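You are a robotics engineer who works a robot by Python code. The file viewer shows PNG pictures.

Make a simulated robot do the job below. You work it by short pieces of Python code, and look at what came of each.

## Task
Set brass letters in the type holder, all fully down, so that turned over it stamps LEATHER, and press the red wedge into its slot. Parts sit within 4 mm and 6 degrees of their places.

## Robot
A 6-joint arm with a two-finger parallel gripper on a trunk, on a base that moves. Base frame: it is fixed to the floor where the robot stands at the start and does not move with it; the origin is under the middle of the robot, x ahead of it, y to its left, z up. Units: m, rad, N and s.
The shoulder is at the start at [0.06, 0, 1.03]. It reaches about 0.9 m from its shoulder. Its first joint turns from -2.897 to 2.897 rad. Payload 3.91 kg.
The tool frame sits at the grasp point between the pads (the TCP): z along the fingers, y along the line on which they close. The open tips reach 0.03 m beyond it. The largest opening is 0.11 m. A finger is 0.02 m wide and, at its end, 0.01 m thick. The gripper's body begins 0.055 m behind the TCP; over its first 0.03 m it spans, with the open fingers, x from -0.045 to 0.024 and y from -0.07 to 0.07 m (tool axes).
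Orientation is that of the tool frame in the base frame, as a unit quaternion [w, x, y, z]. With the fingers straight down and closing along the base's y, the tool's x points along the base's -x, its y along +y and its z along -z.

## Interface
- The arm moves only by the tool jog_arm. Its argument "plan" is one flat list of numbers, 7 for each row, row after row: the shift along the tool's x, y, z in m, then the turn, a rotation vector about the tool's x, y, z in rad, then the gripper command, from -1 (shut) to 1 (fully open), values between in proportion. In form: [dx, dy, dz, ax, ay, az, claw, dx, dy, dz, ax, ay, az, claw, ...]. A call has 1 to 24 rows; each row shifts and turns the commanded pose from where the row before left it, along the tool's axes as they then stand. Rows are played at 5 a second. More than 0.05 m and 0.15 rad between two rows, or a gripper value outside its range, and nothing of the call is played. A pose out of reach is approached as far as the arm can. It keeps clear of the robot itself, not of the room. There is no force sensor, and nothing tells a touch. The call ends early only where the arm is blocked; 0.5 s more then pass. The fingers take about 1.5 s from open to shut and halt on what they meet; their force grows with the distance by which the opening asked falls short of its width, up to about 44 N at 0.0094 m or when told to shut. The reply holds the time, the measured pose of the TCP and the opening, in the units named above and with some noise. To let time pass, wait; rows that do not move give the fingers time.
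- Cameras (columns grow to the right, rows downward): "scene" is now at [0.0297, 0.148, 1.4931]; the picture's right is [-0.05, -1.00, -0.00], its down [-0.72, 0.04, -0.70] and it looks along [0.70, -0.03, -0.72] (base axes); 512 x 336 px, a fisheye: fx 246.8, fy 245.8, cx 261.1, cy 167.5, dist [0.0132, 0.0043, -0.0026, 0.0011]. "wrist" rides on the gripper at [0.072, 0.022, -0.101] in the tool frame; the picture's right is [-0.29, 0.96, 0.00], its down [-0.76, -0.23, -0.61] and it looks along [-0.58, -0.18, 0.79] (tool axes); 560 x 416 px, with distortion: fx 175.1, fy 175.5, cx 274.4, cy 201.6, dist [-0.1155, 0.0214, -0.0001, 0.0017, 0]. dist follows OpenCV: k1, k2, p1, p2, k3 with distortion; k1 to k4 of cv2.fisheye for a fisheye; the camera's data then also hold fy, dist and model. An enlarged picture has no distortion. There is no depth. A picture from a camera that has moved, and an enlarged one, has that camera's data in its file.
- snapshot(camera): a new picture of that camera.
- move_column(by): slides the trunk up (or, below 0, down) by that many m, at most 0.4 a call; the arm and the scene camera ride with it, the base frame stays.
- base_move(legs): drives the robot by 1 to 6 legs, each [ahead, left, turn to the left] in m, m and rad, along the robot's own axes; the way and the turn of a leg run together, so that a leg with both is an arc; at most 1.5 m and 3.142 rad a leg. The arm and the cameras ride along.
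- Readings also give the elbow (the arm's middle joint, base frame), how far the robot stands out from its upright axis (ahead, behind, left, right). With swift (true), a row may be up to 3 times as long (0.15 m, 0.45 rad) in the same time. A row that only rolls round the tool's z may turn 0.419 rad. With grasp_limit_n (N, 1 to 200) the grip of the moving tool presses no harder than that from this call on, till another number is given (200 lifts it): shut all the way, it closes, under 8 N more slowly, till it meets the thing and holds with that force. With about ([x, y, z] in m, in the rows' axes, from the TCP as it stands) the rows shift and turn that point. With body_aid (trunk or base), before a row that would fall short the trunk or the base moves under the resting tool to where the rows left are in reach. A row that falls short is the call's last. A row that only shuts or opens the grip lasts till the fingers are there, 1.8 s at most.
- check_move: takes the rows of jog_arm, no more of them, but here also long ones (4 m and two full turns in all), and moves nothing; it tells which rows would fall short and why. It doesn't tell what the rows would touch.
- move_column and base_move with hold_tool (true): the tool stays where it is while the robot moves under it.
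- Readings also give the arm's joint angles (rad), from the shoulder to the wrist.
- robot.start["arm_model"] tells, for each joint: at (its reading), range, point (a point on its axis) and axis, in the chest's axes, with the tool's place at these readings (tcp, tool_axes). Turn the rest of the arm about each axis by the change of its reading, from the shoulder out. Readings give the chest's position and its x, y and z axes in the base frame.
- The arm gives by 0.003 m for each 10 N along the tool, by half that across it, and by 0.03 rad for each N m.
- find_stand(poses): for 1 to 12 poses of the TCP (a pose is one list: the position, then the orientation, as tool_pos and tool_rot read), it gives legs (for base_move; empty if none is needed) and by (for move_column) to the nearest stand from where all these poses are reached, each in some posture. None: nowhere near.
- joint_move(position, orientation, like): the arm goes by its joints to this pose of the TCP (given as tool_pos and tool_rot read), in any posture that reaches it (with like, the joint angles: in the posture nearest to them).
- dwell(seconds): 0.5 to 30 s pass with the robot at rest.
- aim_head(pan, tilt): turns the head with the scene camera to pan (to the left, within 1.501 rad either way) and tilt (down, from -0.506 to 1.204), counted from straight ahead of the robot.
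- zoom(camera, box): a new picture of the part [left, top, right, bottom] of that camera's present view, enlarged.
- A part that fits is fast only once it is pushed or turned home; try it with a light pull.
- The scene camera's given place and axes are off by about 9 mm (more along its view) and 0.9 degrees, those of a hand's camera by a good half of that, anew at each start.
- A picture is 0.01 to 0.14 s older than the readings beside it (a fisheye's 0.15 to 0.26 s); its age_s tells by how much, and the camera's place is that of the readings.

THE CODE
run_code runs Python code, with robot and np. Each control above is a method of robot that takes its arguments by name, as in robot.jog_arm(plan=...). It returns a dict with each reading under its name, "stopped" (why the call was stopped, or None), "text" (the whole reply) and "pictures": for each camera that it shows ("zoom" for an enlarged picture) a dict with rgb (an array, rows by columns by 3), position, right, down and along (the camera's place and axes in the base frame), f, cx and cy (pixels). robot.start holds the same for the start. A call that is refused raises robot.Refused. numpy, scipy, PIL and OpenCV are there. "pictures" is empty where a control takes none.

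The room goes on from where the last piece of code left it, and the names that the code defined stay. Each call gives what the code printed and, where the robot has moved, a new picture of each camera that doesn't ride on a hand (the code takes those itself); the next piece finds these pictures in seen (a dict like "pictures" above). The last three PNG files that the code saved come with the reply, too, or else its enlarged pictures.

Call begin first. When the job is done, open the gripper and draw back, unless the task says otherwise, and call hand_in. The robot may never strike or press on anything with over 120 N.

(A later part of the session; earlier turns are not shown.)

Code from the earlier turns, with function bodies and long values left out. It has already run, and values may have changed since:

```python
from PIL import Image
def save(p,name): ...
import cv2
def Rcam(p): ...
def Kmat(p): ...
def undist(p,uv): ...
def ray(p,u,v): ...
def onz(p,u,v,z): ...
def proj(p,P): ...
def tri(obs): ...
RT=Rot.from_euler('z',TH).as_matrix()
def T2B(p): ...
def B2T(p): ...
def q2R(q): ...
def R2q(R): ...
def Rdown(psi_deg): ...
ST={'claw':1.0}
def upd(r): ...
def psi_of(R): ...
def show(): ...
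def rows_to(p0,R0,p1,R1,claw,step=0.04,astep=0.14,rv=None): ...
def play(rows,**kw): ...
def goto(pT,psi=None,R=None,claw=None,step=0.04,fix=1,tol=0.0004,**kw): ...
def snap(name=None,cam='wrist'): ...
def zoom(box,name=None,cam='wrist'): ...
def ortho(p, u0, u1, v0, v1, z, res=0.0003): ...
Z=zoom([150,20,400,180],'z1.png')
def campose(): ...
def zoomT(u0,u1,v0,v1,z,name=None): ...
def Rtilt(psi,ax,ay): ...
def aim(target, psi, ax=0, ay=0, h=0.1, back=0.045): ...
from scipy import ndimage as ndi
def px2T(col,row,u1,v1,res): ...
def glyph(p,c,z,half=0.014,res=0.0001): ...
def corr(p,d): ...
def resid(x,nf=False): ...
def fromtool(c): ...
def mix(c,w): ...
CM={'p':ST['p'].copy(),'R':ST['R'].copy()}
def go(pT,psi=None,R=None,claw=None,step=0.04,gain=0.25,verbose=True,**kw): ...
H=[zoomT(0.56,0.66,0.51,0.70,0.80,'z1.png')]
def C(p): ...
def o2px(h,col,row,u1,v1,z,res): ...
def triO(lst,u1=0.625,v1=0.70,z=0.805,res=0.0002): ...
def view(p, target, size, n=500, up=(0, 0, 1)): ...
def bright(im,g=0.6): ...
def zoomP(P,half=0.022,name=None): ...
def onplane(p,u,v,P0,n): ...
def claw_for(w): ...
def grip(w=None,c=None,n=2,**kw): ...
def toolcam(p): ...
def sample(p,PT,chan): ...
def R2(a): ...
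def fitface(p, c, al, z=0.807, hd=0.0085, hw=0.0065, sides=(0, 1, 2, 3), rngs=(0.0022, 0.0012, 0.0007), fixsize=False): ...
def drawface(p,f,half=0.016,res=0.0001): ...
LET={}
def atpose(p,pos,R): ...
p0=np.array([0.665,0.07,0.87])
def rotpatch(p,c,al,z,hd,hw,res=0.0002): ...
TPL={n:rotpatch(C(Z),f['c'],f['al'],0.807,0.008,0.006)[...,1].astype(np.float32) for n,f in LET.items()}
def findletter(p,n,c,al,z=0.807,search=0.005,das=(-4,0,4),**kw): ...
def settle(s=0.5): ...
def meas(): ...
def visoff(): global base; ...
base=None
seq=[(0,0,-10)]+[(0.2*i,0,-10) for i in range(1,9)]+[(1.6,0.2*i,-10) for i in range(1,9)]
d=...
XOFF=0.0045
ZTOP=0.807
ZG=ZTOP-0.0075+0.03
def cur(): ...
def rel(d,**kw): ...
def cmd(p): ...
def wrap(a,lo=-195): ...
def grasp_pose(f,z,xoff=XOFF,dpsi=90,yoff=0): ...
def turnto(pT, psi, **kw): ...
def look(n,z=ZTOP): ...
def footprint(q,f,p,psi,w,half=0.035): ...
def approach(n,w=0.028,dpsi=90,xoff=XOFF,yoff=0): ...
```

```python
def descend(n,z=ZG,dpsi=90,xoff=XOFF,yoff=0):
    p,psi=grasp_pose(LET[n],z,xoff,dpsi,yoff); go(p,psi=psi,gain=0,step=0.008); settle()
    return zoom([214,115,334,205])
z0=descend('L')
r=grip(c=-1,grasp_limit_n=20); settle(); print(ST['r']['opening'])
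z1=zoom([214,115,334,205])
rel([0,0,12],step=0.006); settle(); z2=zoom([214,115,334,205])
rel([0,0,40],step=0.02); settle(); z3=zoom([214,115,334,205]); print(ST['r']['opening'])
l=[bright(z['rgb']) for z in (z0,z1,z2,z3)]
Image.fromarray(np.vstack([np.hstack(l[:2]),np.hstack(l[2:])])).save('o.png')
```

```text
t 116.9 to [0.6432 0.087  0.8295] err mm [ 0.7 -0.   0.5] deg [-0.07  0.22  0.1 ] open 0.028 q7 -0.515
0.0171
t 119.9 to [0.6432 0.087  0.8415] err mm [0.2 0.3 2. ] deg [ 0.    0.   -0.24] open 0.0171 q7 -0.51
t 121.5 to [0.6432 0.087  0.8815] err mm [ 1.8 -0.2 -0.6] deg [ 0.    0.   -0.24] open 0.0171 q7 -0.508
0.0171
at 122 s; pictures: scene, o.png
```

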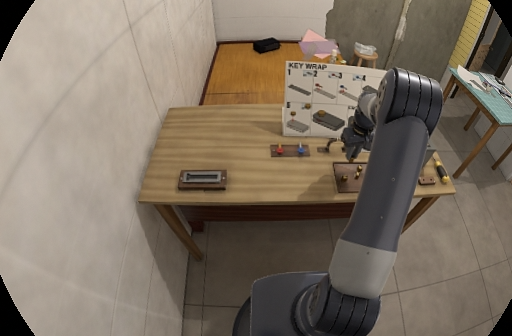

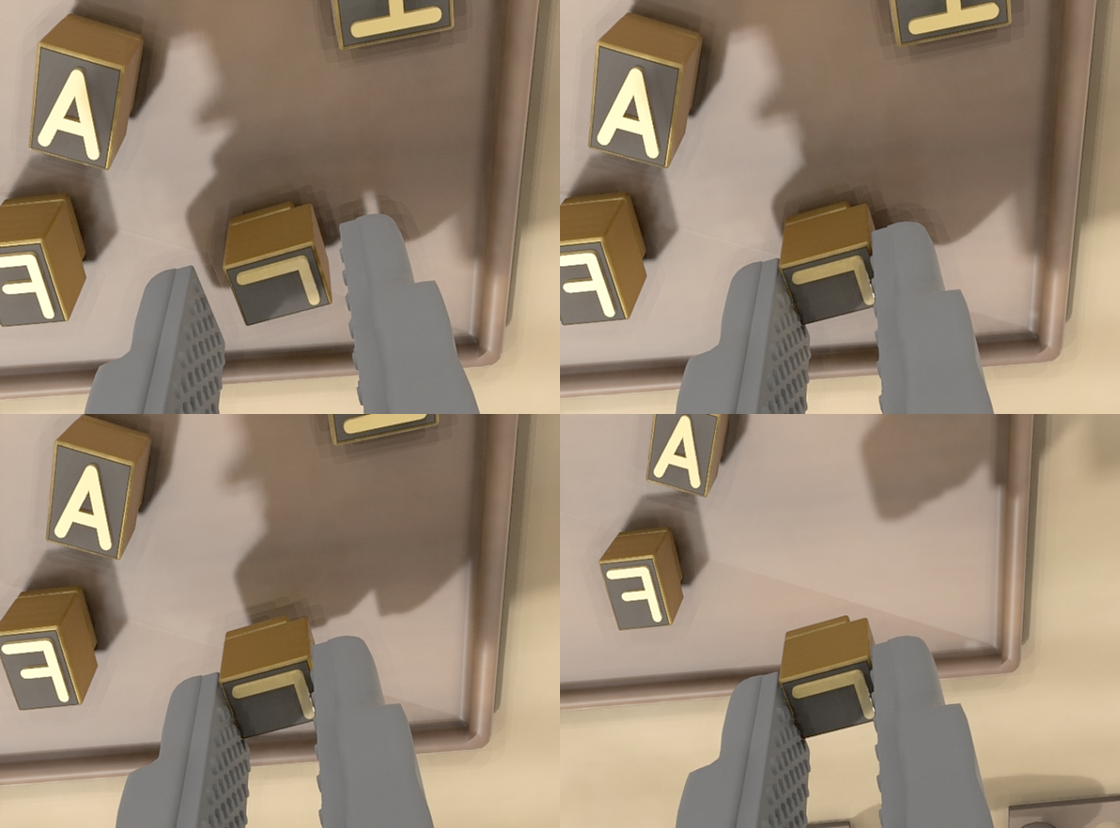

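```python
HO=dict(c=np.array([0.5889,0.5545]),al=0.95,z=0.808)
def H2T(a,b,z,ho=None):
    ho=ho or HO; return np.array([*(ho['c']+R2(np.radians(ho['al']))@np.array([a,b])),z])
go([0.62,0.15,0.91],psi=20)
go(H2T(0,0.013,0.90),psi=91)
go(H2T(0,0.013,0.865),psi=91); settle()
ZH=zoomT(0.555,0.625,0.525,0.60,0.808,'z1.png')
ZH2=zoomT(0.555,0.625,0.525,0.69,0.808,'z2.png')
Image.fromarray(ortho(cmd(ZH),0.555,0.625,0.525,0.61,0.808,0.00008)).save('o.png')
```

```text
t 122.9 to [0.62 0.15 0.91] err mm [ 0.7  2.9 -2.5] deg [ 0.09 -0.21 -0.23] open 0.0171 q7 -0.541
t 126.2 to [0.5887 0.5675 0.9   ] err mm [ 1.1 -0.5  0.1] deg [ 0.07 -0.32  0.14] open 0.0171 q7 -0.974
t 126.9 to [0.5887 0.5675 0.865 ] err mm [ 2.1 -0.2  1.7] deg [ 0.1  -0.06 -0.21] open 0.0171 q7 -0.972
at 127 s; pictures: scene, z1.png, z2.png, o.png
```

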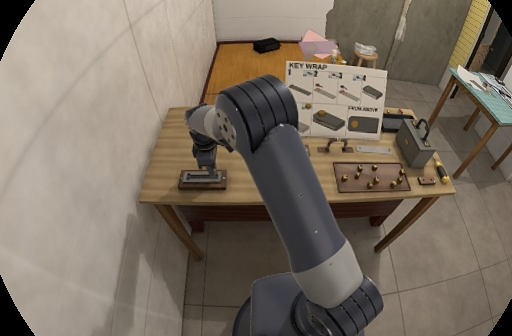

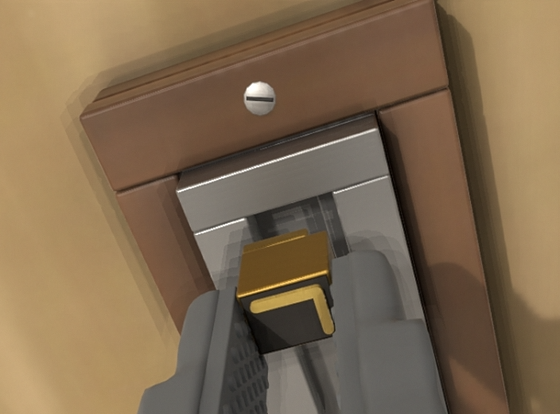

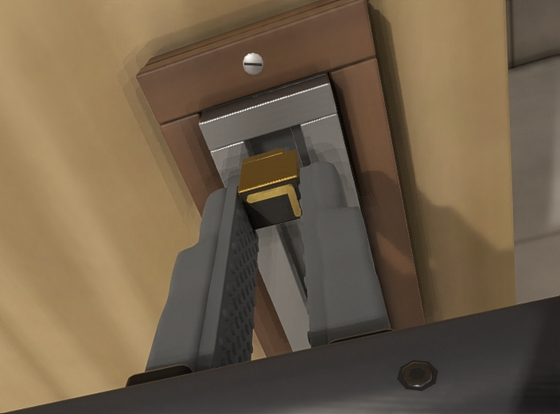

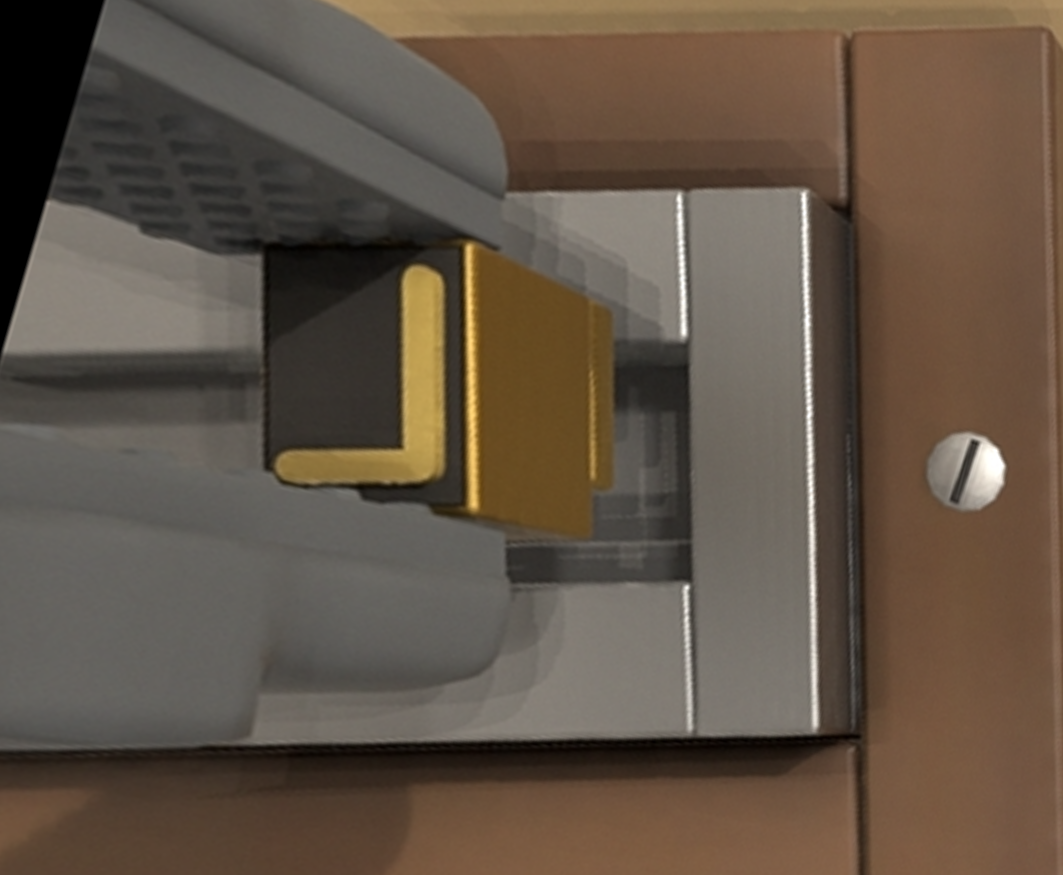

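```python
def screw(q,c,z,half=0.007):
    im=ortho(q,c[0]-half,c[0]+half,c[1]-half,c[1]+half,z,0.00005).astype(float)
    s=im[...,2]/np.maximum(im[...,0],1); b=im[...,2]
    m=(b>0.5*(np.percentile(b,93)+np.percentile(b,30)))|((s>0.8)&(b>25))
    m=ndi.binary_fill_holes(ndi.binary_closing(m,iterations=6)); m=ndi.binary_opening(m,iterations=20)
    lab,k=ndi.label(m); cs=ndi.center_of_mass(m,lab,range(1,k+1)); ar=ndi.sum(m,lab,range(1,k+1))*0.05**2
    j=int(np.argmin([np.hypot(a-140,b_-140) for a,b_ in cs]))
    return px2T(cs[j][1],cs[j][0],c[0]+half,c[1]+half,0.00005),2*np.sqrt(ar[j]/np.pi)
def edge_a(q,ho,a0,bs,z,pol,rng=0.0015,ch=2):
    ts=np.arange(-rng,rng,0.00003); W=np.array([[H2T(a0+t,b,z,ho) for t in ts] for b in bs])
    v=np.sqrt(sample(q,W,q['rgb'][...,ch].astype(float))); v=ndi.gaussian_filter1d(v,0.7,axis=0,mode='nearest')
    g=pol*ndi.gaussian_filter1d(v,3,axis=1,order=1,mode='nearest'); g=np.nan_to_num(g,nan=-9); k=g.argmax(1)
    return a0+ts[k],g.max(1)
q=cmd(ZH); sc,dia=screw(q,[0.5893,0.5346],0.799); print(sc,dia)
e=px2T(690,461.5,0.625,0.61,0.00008); print('end',e,'screw in holder',R2(np.radians(-0.95))@(sc-e))
ho=dict(c=e,al=0.95,z=0.808); bs=np.arange(-0.008,0.012,0.002)
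for a0,pol in((0.022,-1),(-0.022,1)): print((edge_a(q,ho,a0,bs,0.808,pol)[0]*1000).round(2))
bs=np.arange(0.001,0.006,0.001)
for a0,pol in((0.0097,1),(-0.0097,-1)): print((edge_a(q,ho,a0,bs,0.808,pol)[0]*1000).round(2))
for h in H[1:]:
    qq=C(h); s1,d1=screw(qq,[0.5893,0.5346],0.799); hh=dict(c=s1+R2(np.radians(0.95))@np.array([0,0.02]),al=0.95)
    bs=np.arange(0.005,0.09,0.004); out=[]
    for a0,pol in((0.022,-1),(-0.022,1),(0.0097,1),(-0.0097,-1)):
        a=edge_a(qq,hh,a0,bs,0.808,pol)[0]; out.append((round(np.median(a)*1e3,2),round(np.degrees(np.polyfit(bs,a,1)[0]),2)))
    print(s1,round(d1,2),out)
```

```text
[0.5884 0.5349] 6.4923489684749365
end [0.5881 0.5548] screw in holder [-0.     -0.0199]
[21.82 21.85 21.85 21.85 21.79 21.82 21.82 21.82 21.85 21.88]
[-22.12 -22.15 -22.15 -22.12 -22.12 -22.12 -22.12 -22.15 -22.15 -22.15]
[9.61 9.61 9.79 9.88 9.91]
[-9.52 -9.52 -9.61 -9.58 -9.55]
[0.589  0.5344] 6.77 [(np.float64(21.97), np.float64(0.21)), (np.float64(-21.94), np.float64(-0.01)), (np.float64(9.67), np.float64(0.05)), (np.float64(-9.52), np.float64(0.04))]
[0.5892 0.5355] 6.56 [(np.float64(21.73), np.float64(-0.05)), (np.float64(-23.5), np.float64(-1.65)), (np.float64(9.45), np.float64(-0.12)), (np.float64(-9.65), np.float64(-0.89))]
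[0.5901 0.5343] 6.68 [(np.float64(21.91), np.float64(0.04)), (np.float64(-22.31), np.float64(-0.04)), (np.float64(9.4), np.float64(-0.02)), (np.float64(-9.59), np.float64(-0.04))]
[0.5891 0.5372] 9.55 [(np.float64(21.85), np.float64(0.06)), (np.float64(-22.3), np.float64(-0.01)), (np.float64(9.04), np.float64(0.02)), (np.float64(-9.85), np.float64(-0.2))]
at 127 s; pictures: none, as the robot has not moved
```

```python
def fitholder(q,ho,bmax=0.004):
    ho=dict(ho); 
    s0=H2T(0,-0.0199,0.799,ho); sc,dia=screw(q,s0[:2],0.799)
    ho['c']=sc+R2(np.radians(ho['al']))@np.array([0,0.0199])
    bs=np.arange(-0.008,bmax,0.001)
    a1=edge_a(q,ho,0.022,bs,0.808,-1,rng=0.0009)[0];a2=edge_a(q,ho,-0.022,bs,0.808,1,rng=0.0009)[0]
    from scipy.stats import theilslopes
    s1=theilslopes(a1,bs)[0];s2=theilslopes(a2,bs)[0]
    m1=np.median(a1);m2=np.median(a2); dist=q['position'][2]-0.808
    ho['c']=H2T((m1+m2)/2,0,0,ho)[:2]; ho['w']=(m1-m2)*1e3; ho['dz']=dist*(1-0.044/(m1-m2))*1e3; ho['dia']=dia; ho['dal']=(-np.degrees(s1),-np.degrees(s2))
    return ho
ho=fitholder(cmd(ZH),HO,0.012); print(ho)
def ortho_tool(p,x,y0=-0.016,y1=0.016,z0=0.016,z1=0.05,res=0.00006):
    q=toolcam(p); ys=np.arange(y0,y1,res);zs=np.arange(z0,z1,res);Y,Zz=np.meshgrid(ys,zs)
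    uv=proj(q,np.stack([np.full(Y.size,x),Y.ravel(),Zz.ravel()],1)).astype(np.float32)
    im=bright(cv2.remap(p['rgb'],uv[:,0].reshape(Y.shape),uv[:,1].reshape(Y.shape),cv2.INTER_CUBIC)).copy()
    for y in(-0.009,0,0.009): cv2.line(im,(int(round((y-y0)/res)),0),(int(round((y-y0)/res)),im.shape[0]),(255,0,0),1)
    for z in(0.0225,0.0405,0.0445): cv2.line(im,(0,int(round((z-z0)/res))),(im.shape[1],int(round((z-z0)/res))),(0,255,0),1)
    return im
ZL=zoom([235,130,315,190])
def wire(p,q,segs,col):
    im=p
    for a,b in segs:
        uv=proj(q,[a,b]); cv2.line(im,tuple(np.round(uv[0]*16).astype(int).tolist()),tuple(np.round(uv[1]*16).astype(int).tolist()),col,1,cv2.LINE_AA,4)
    return im
def letter_segs(x,y,zt,D=0.018,W=0.014):
    f=x+W/2;k=x-W/2;y0=y-D/2;y1=y+D/2
    P=[[k,y0,zt],[f,y0,zt],[f,y0,zt+.022],[f,y1-.0043,zt+.022],[f,y1-.0043,zt+.018],[f,y1,zt+.018],[f,y1,zt],[k,y1,zt],[k,y0,zt]]
    return [(P[i],P[i+1]) for i in range(len(P)-1)]+[(P[1],P[6])]
im=wire(cv2.resize(bright(ZL['rgb']),None,fx=1,fy=1),toolcam(ZL),letter_segs(XOFF,0,0.0225),(255,0,0))
o=ortho_tool(ZL,XOFF+0.007)
Image.fromarray(np.hstack([o,cv2.resize(im,(int(560*o.shape[0]/416),o.shape[0]))])).save('o.png')
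```

```text
{'c': array([0.5879, 0.5547]), 'al': 0.95, 'z': 0.808, 'w': np.float64(43.96999999999999), 'dz': np.float64(-0.1105270989231425), 'dia': np.float64(6.492839234586149), 'dal': (np.float64(-0.0), np.float64(-0.0))}
at 127 s; pictures: o.png
```

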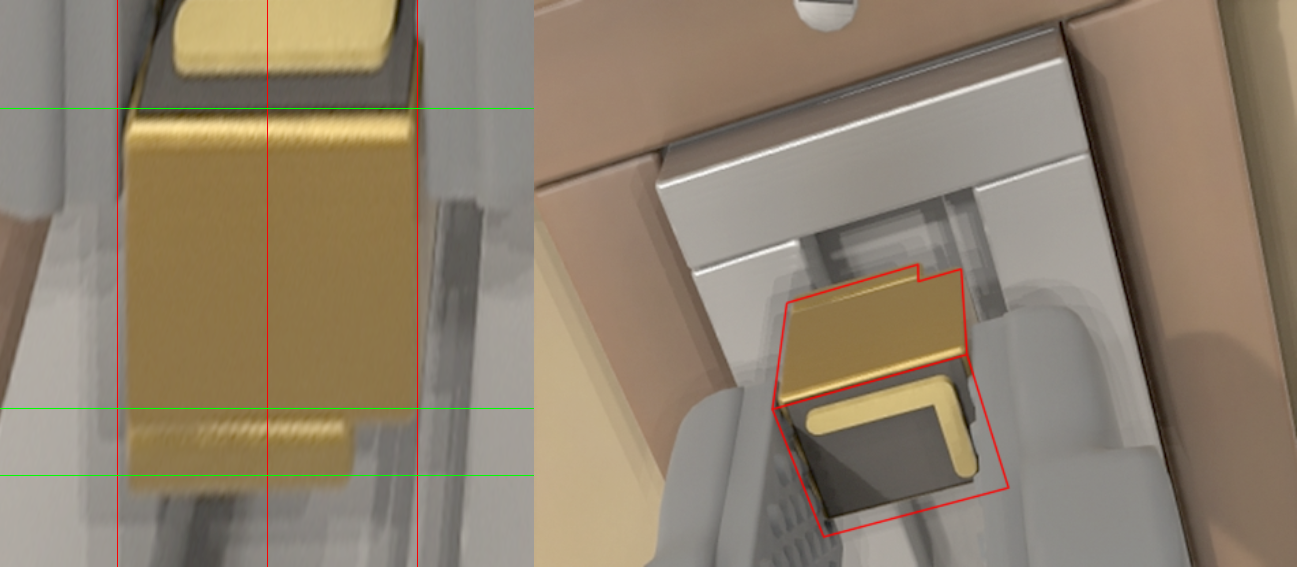

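```python
def state(bmax=0.004,box=None):
    global HO
    settle(); z=zoomT(0.56,0.618,0.526,max(0.585,cur()[1]+0.012),0.808); q=cmd(z)
    HO=fitholder(q,HO,bmax); t=R2(np.radians(-HO['al']))@(cur()[:2]-HO['c'])
    print('TCP in holder a,b mm',(t*1e3).round(2),'z',round(cur()[2],4),'vis dz',round(HO['dz'],2),'screw',round(HO['dia'],2),'dal',np.round(HO['dal'],2),'open',ST['r']['opening'],'read z',ST['p'][2])
    return q,t
def goH(a,b,z,step=0.004,**kw):
    return go(H2T(a/1000,b/1000,z),psi=90+HO['al'],gain=0,step=step,verbose=False,**kw)
def closeup():
    z=zoom([235,122,315,182]); return z
def oview(q,b0=-0.025,b1=0.035,z=0.808,res=0.0001):
    return bright(ortho(q,HO['c'][0]-0.026,HO['c'][0]+0.026,HO['c'][1]+b0,HO['c'][1]+b1,z,res))
HO=ho
goH(-0.2,13.1,0.856); q1,t=state(0.008)
Image.fromarray(np.hstack([oview(q1)[:520],ortho_tool(closeup(),0.0116)[:520]])).save('o.png')
```

```text
TCP in holder a,b mm [-0.68 13.46] z 0.856 vis dz -0.31 screw 6.47 dal [ 0.17 -0.  ] open 0.0171 read z 0.8576
at 129 s; pictures: scene, o.png
```

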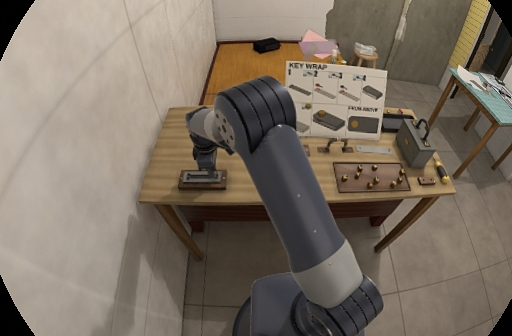

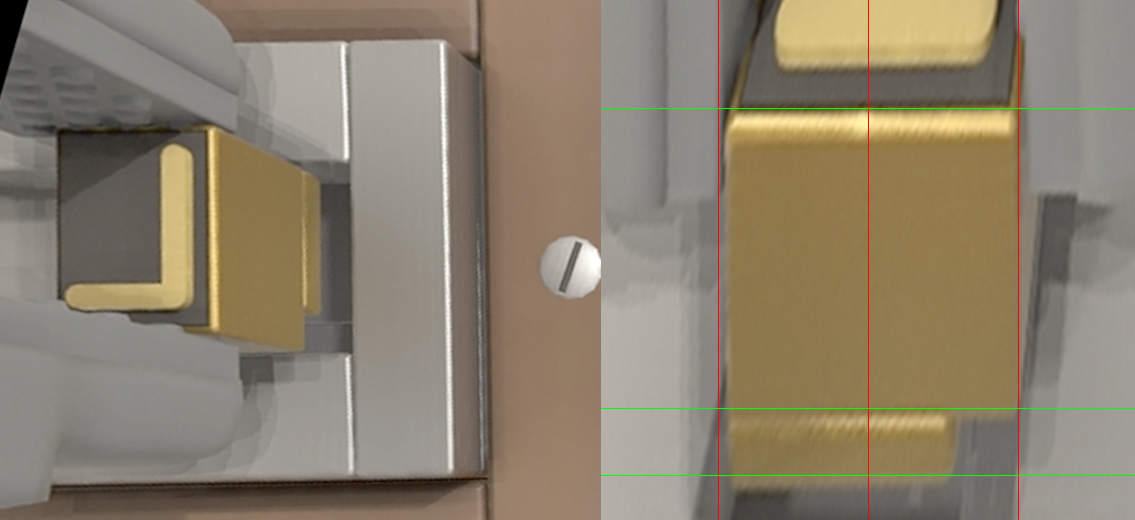

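```python
goH(-0.4,13.1,0.851); goH(0.5,13.1,0.851); q1,t=state(0.008)
Image.fromarray(np.hstack([oview(q1)[:520],ortho_tool(closeup(),0.0116)[:520]])).save('o.png')
```

```text
TCP in holder a,b mm [ 0.27 12.85] z 0.851 vis dz -0.71 screw 6.47 dal [-0. -0.] open 0.0171 read z 0.8515
at 131 s; pictures: scene, o.png
```

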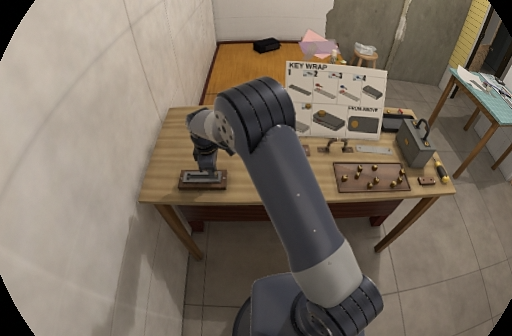

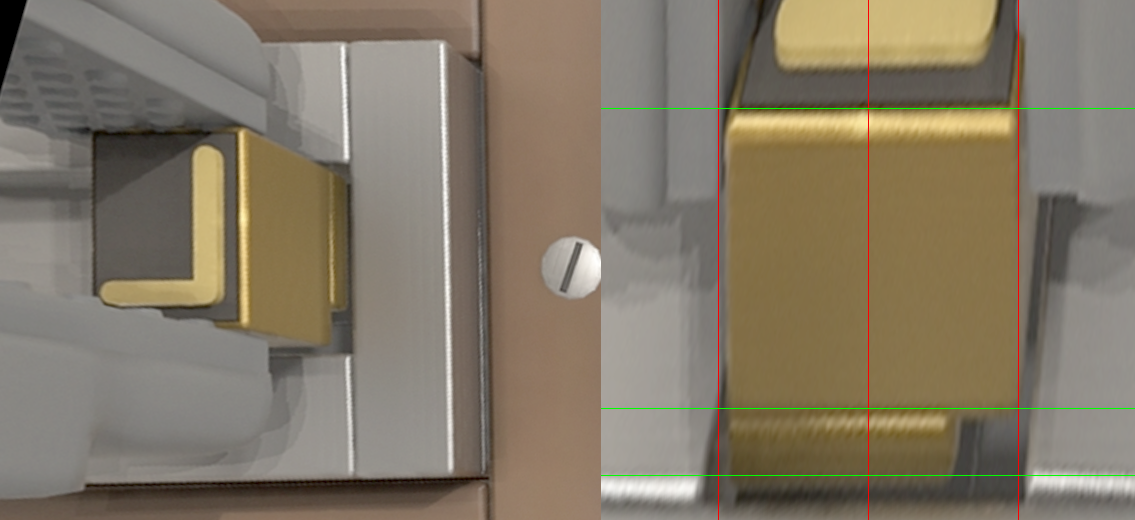

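```python
l=[]
for z in (0.846,0.8425):
    goH(0.45,12.8,z,step=0.002); q1,t=state(0.0)
    l.append(np.hstack([oview(q1)[:520],ortho_tool(closeup(),0.0116)[:520]]))
Image.fromarray(np.vstack(l)).save('o.png')
```

```text
TCP in holder a,b mm [-0.42 13.25] z 0.846 vis dz 0.1 screw 6.51 dal [-0. -0.] open 0.0171 read z 0.8461
TCP in holder a,b mm [ 0.76 14.11] z 0.8425 vis dz -3.3 screw 6.37 dal [-0. -0.] open 0.0171 read z 0.8467
at 133 s; pictures: scene, o.png
```

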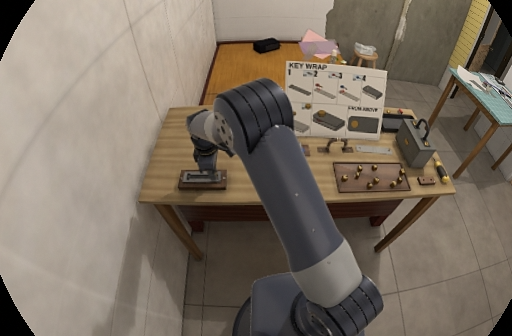

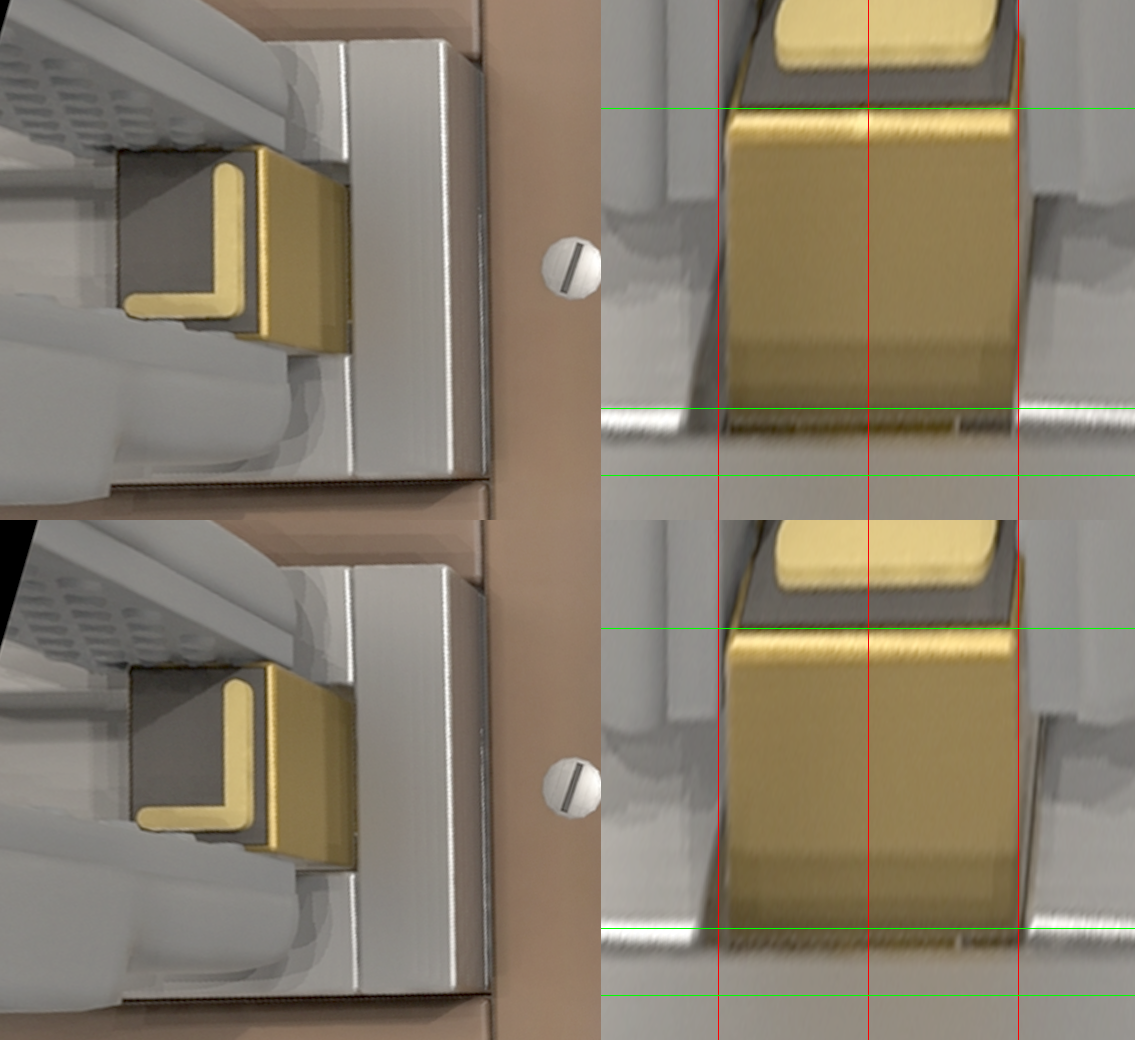

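```python
goH(0.45,12.8,0.847,step=0.002)
l=[]
for h in H[1:5]:
    qq=C(h); print(B2T(qq['position']))
    l.append(bright(ortho(qq,0.575,0.603,0.549,0.577,0.808,0.00005),0.7)[:560,:560])
Image.fromarray(np.vstack([np.hstack(l[:2]),np.hstack(l[2:])])).save('o.png')
l=[]
for h in H[1:5]:
    qq=C(h); l.append(bright(ortho(qq,0.570,0.604,0.640,0.674,0.808,0.00006),0.7)[:560,:560])
Image.fromarray(np.vstack([np.hstack(l[:2]),np.hstack(l[2:])])).save('o2.png')
```

```text
[0.5375 0.6221 0.9718]
[0.6359 0.6235 0.9673]
[0.5769 0.5672 0.9665]
[0.602  0.6533 0.9674]
at 134 s; pictures: scene, o.png, o2.png
```

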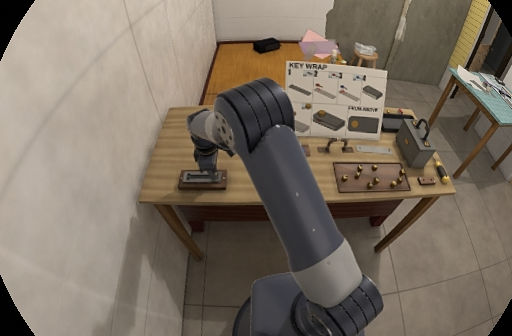

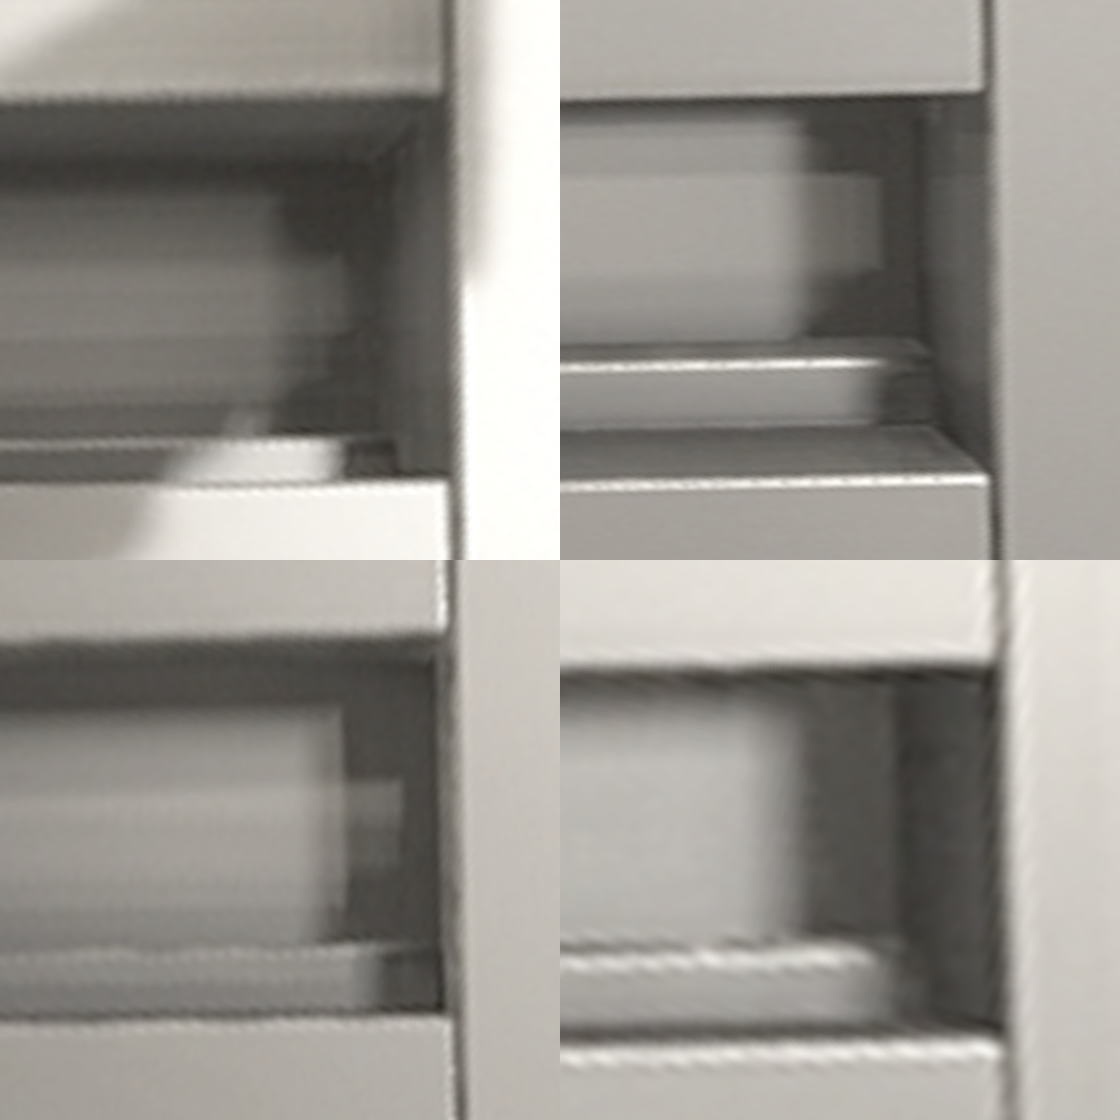

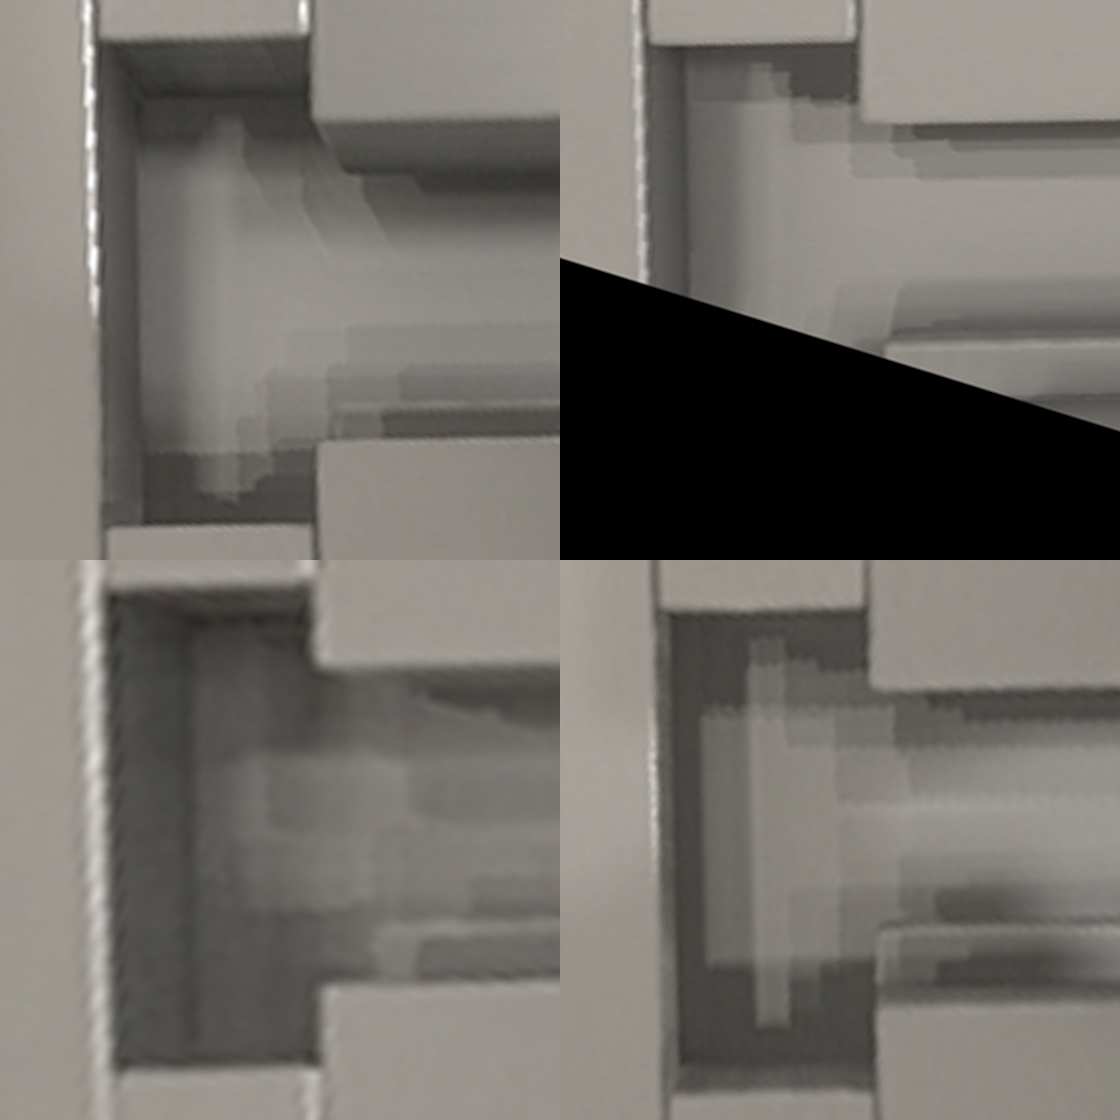

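```python
l=[]
for a,z in ((1.0,0.8475),(1.0,0.845),(1.0,0.843)):
    goH(a,12.8,z,step=0.002); q1,t=state(0.0)
    l.append(np.hstack([oview(q1)[100:420],ortho_tool(closeup(),0.0116)[200:520]]))
Image.fromarray(np.vstack(l)).save('o.png')
```

```text
TCP in holder a,b mm [ 0.38 11.83] z 0.8475 vis dz -0.3 screw 6.5 dal [-0. -0.] open 0.0171 read z 0.8473
TCP in holder a,b mm [ 0.52 12.94] z 0.845 vis dz -1.07 screw 6.45 dal [-0. -0.] open 0.0171 read z 0.8462
TCP in holder a,b mm [ 0.79 13.41] z 0.843 vis dz -2.72 screw 6.4 dal [-0.    0.39] open 0.0171 read z 0.8458
at 137 s; pictures: scene, o.png
```

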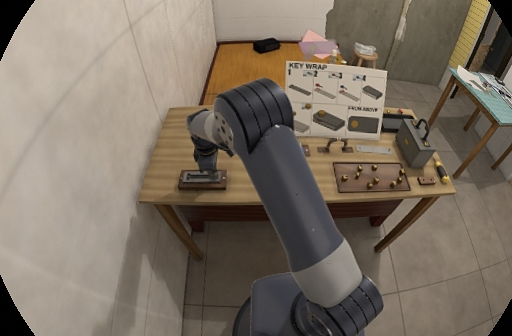

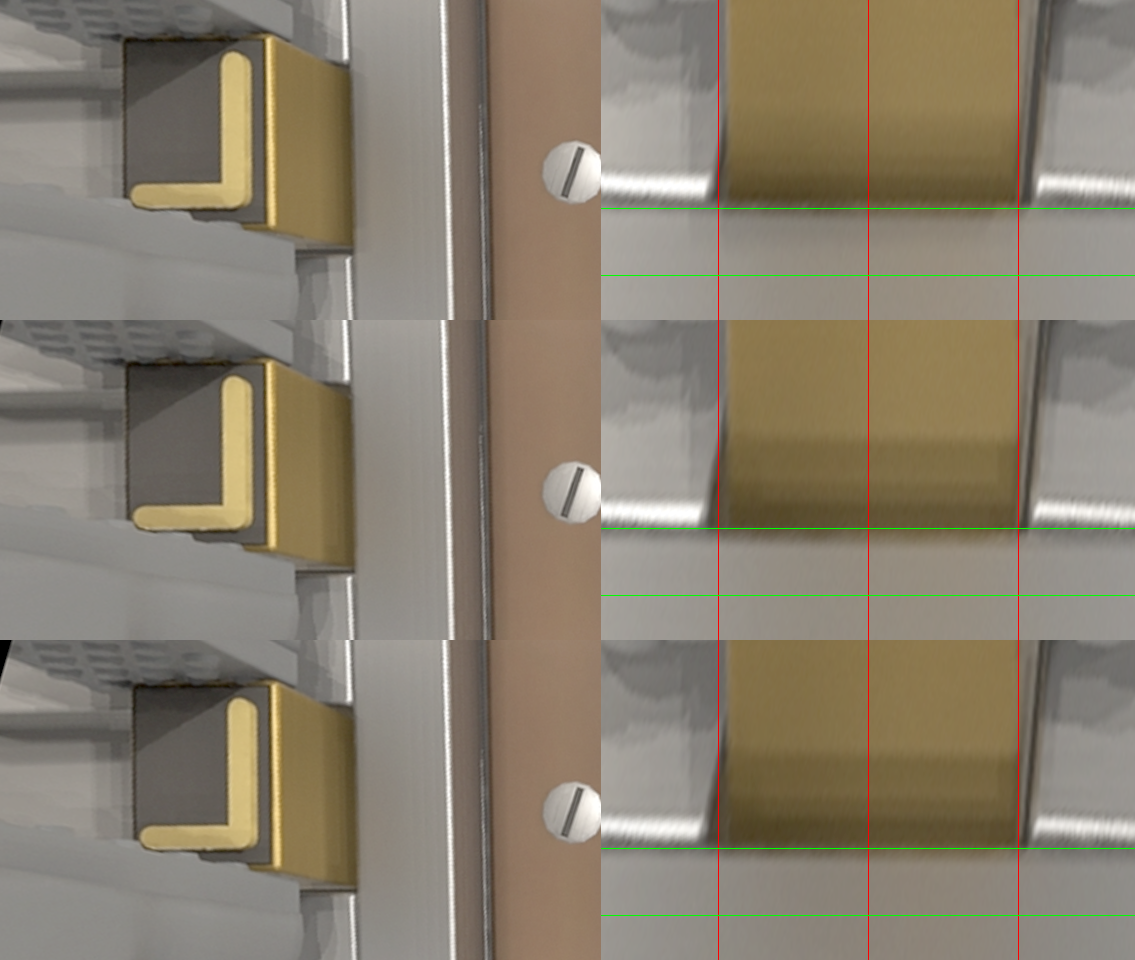

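```python
goH(0.4,12.5,0.8468,step=0.002); goH(0.4,10.6,0.8468,step=0.001); q1,t=state(0.0)
o1=np.hstack([oview(q1)[100:420],ortho_tool(closeup(),0.0116)[200:520]])
goH(0.4,11.0,0.8457,step=0.002)
grip(0.026); settle(); q1,t=state(0.0)
o2=np.hstack([oview(q1)[100:420],ortho_tool(closeup(),0.0116)[200:520]])
goH(0.4,11.0,0.875,step=0.01)
goH(0.4,-15,0.875,step=0.02); settle()
P=H2T(0,0.007,0.812); SV=cmd(zoomP(P,0.03)); v=view(SV,P,0.06,640)
Image.fromarray(np.vstack([o1,o2])).save('o.png'); Image.fromarray(bright(v['rgb'])).save('o2.png')
```

```text
TCP in holder a,b mm [ 0.45 11.  ] z 0.8468 vis dz -0.15 screw 6.5 dal [-0. -0.] open 0.0171 read z 0.8469
TCP in holder a,b mm [1.16 9.82] z 0.8457 vis dz -0.58 screw 6.5 dal [-0. -0.] open 0.0262 read z 0.8466
at 144 s; pictures: scene, o.png, o2.png
```

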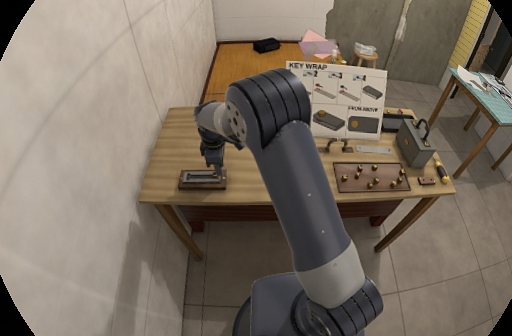

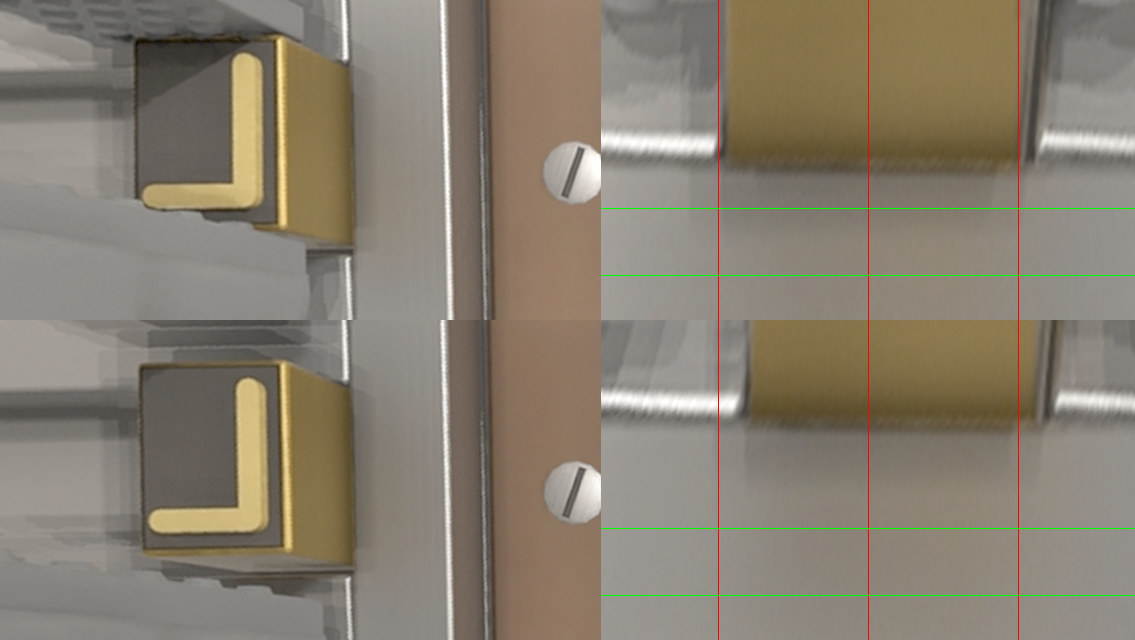

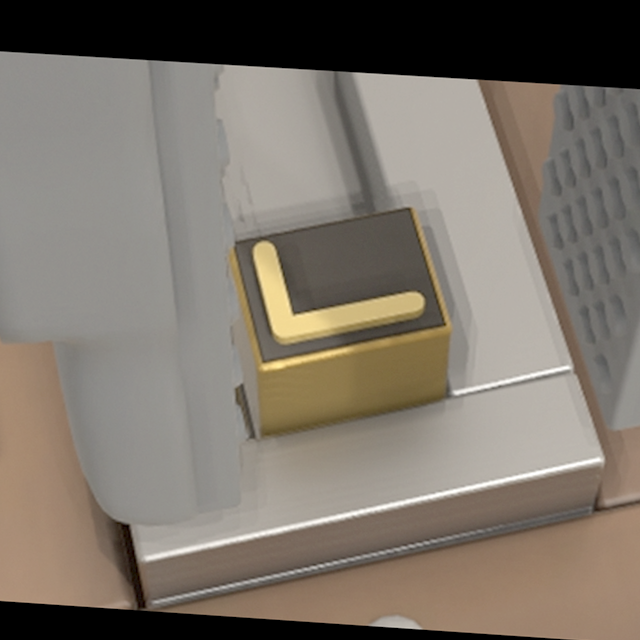

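```python
turnto(H2T(0,0.03,0.885),-89,claw=claw_for(0.06))
go(H2T(-0.012,0.035,0.865),psi=-89); settle()
P=H2T(0,0.014,0.810); SV=cmd(zoomP(P,0.025)); v=view(SV,P,0.04,800)
Image.fromarray(bright(v['rgb'],0.7)).save('o2.png'); print(B2T(SV['position']))
```

```text
t 146.5 to [0.5898 0.5614 0.88  ] err mm [-0.1  0.3  0.5] deg [-0.2  -0.16 -0.3 ] open 0.0598 q7 0.6
t 149.2 to [0.5892 0.5839 0.885 ] err mm [-1.1  1.1  0.4] deg [-0.06 -0.1  -0.11] open 0.0598 q7 2.196
t 149.9 to [0.5771 0.5887 0.865 ] err mm [-1.5  0.5 -0.8] deg [-0.32 -0.07  0.05] open 0.0598 q7 2.213
[0.5979 0.6627 0.9693]
at 150 s; pictures: scene, o2.png
```

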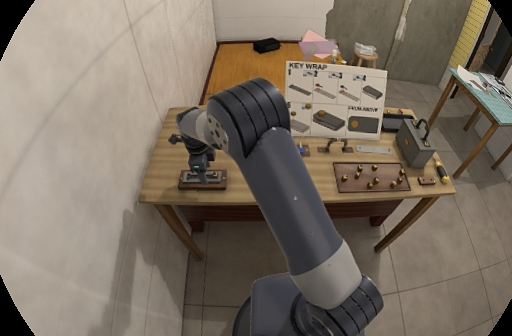

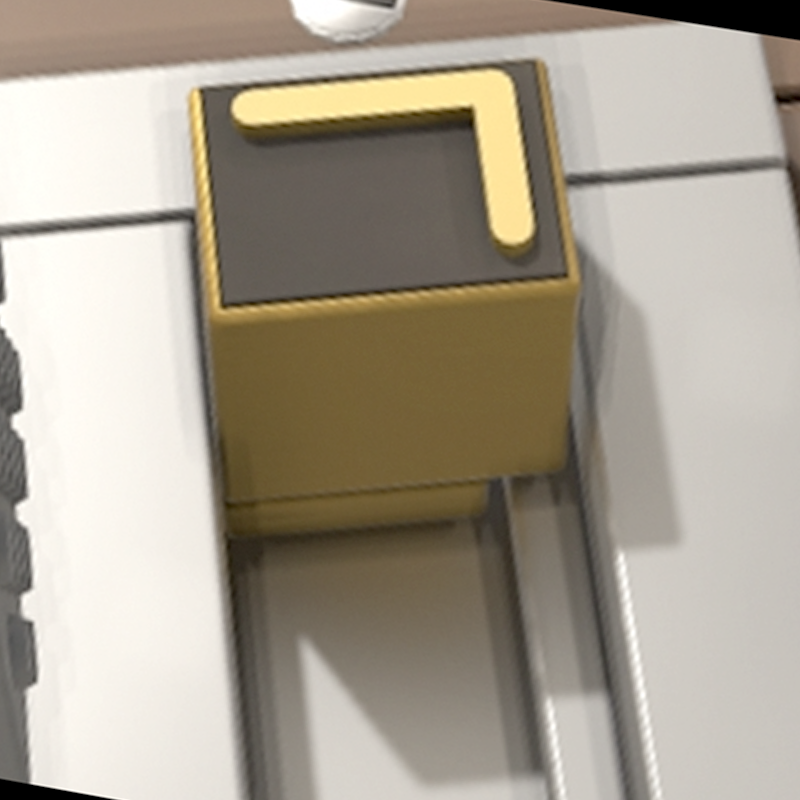

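```python
def inH(c,ho=None):
    ho=ho or HO; return R2(np.radians(-ho['al']))@(np.array(c)[:2]-ho['c'])*1000
hoA=dict(HO)
for z in (0.821,0.823):
    f=findletter(q1,'L',H2T(0,0.007,0)[:2],0.95,z); print('A',z,inH(f['c']),f['al'],f['hd']*2e3,f['hw']*2e3,f['ncc'])
# other side: b=0 line as reference
qq=cmd(zoomT(0.56,0.618,0.526,0.60,0.808))
bs=np.arange(-0.003,0.003,0.00002)
pr=[np.nanmean(sample(qq,np.array([[H2T(a,b,0.808) for b in bs] for a in np.arange(a0,a0+0.006,0.0005)]),qq['rgb'][...,1].astype(float)),0) for a0 in(0.013,-0.02)]
b0=np.mean([bs[np.argmin(p)] for p in pr]);print('b0',[bs[np.argmin(p)] for p in pr])
pr=[np.nanmean(sample(q1,np.array([[H2T(a,b,0.808) for b in bs] for a in np.arange(a0,a0+0.003,0.0005)]),q1['rgb'][...,1].astype(float)),0) for a0 in(0.017,-0.021)]
print('b0 A',[bs[np.argmin(p)] for p in pr],[bs[np.argmax(p)] for p in pr])
for z in (0.821,0.823):
    f=findletter(qq,'L',H2T(0,0.007,0)[:2],0.95,z); print('B',z,inH(f['c'])-[0,b0*1e3],f['al'],f['hd']*2e3,f['hw']*2e3,f['ncc'])
XOFF=0.005
go([0.58,0.45,0.91],psi=-30); turnto([0.58,0.05,0.91],60)
approach('E2',xoff=XOFF)
```

```text
A 0.821 [0.3736 6.8185] 1.066758698033984 16.63948221634276 12.846055745487657 0.9593671560287476
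A 0.823 [0.0383 5.732 ] 1.047581919658066 16.381193106884783 12.650711769664168 0.9563748240470886
b0 [np.float64(0.0005200000000000092), np.float64(0.0005200000000000092)]
b0 A [np.float64(7.806255641895632e-18), np.float64(0.0025800000000000146)] [np.float64(0.000460000000000009), np.float64(0.00022000000000000838)]
B 0.821 [0.3029 7.6397] 0.9290948073238537 16.52392500034047 12.884404101086831 0.8513568043708801
B 0.823 [0.4255 8.9946] 0.948988305510948 16.290538725371377 12.713993817108111 0.8385158181190491
t 152.4 to [0.58 0.45 0.91] err mm [-0.7 -1.3  0.1] deg [ 0.58  0.21 -0.05] open 0.0598 q7 0.939
t 155.9 to [0.58 0.05 0.91] err mm [-1.9  0.1 -1.8] deg [ 0.09  0.24 -0.18] open 0.0598 q7 -1.461
t 158.1 to [ 0.5587 -0.0766  0.885 ] err mm [ 2.2 -0.6 -0.5] deg [0.28 0.17 0.25] open 0.0283 q7 -2.885
t 158.7 to [ 0.5587 -0.0766  0.852 ] err mm [ 0.7 -2.3  1.6] deg [0.14 0.08 0.09] open 0.0283 q7 -2.883
E2 [ 0.5616 -0.0827] 37.28 size 16.49 12.7 inl 0.98 ncc 0.95 corr mm [-0.38 -1.52 -6.4 ]
t 159.9 to [ 0.5585 -0.0787  0.846 ] err mm [ 0.4 -0.2  0.1] deg [0.14 0.08 0.12] open 0.0283 q7 -2.885
E2 [ 0.5623 -0.0828] 37.14 size 16.55 12.75 inl 0.99 ncc 0.95 corr mm [ 0.77 -0.13  0.  ]
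t 160.8 to [ 0.5593 -0.0788  0.846 ] err mm [ 0.2 -0.2  0.6] deg [-0.22  0.05 -0.31] open 0.0283 q7 -2.869
at 161 s; pictures: scene, o.png
```

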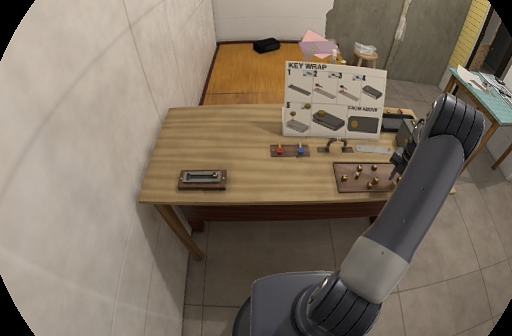

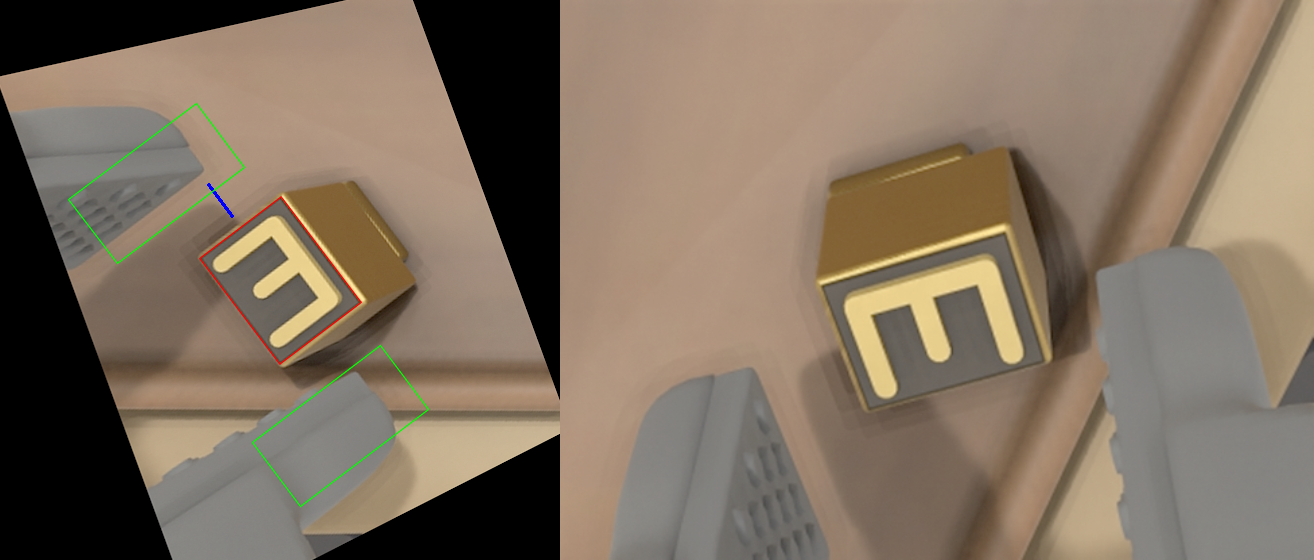

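```python
ZTOP=0.805; ZG=0.8275; XOFF=0.0048
def refine(n,w=0.028,z=0.843,dpsi=90,xoff=None,yoff=0,times=2):
    xoff=XOFF if xoff is None else xoff
    for k in range(times):
        f,q=look(n,ZTOP); p,psi=grasp_pose(f,z,xoff,dpsi,yoff)
        print(n,f['c'],round(f['al'],2),'size',round(f['hd']*2e3,2),round(f['hw']*2e3,2),'inl',round(f['inl'],2),'ncc',round(f['ncc'],2),'corr mm',((p-cur())*1000).round(2))
        assert f['ncc']>0.6
        LET[n]=f; go(p,psi=psi,gain=0,verbose=False)
    return footprint(q,f,p,psi,w),q
def take(n,dpsi=90,xoff=None,yoff=0):
    xoff=XOFF if xoff is None else xoff
    z0=descend(n,ZG,dpsi,xoff,yoff)
    grip(c=-1,grasp_limit_n=20); settle(); o=ST['r']['opening']
    rel([0,0,10],step=0.005,verbose=False); rel([0,0,45],step=0.02,verbose=False); settle()
    z3=zoom([214,115,334,205]); print('opening',o,ST['r']['opening'])
    cu=closeup(); ot=ortho_tool(cu,xoff+0.007)
    Image.fromarray(np.hstack([bright(z0['rgb']),bright(z3['rgb']),cv2.resize(ot,(390,z0['rgb'].shape[0]))])).save('o.png')
    return cu
refine('E2'); cu=take('E2')
```

```text
E2 [ 0.5622 -0.0818] 37.57 size 16.78 12.93 inl 1.0 ncc 0.96 corr mm [-0.05  0.82 -3.  ]
E2 [ 0.5617 -0.0819] 37.47 size 16.81 12.98 inl 1.0 ncc 0.95 corr mm [-0.5  -0.03  0.  ]
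t 163.8 to [ 0.5588 -0.078   0.8275] err mm [ 0.5  0.  -0.2] deg [-0.17  0.28 -0.07] open 0.0283 q7 -2.876
opening 0.0172 0.0172
at 169 s; pictures: scene, o.png
```

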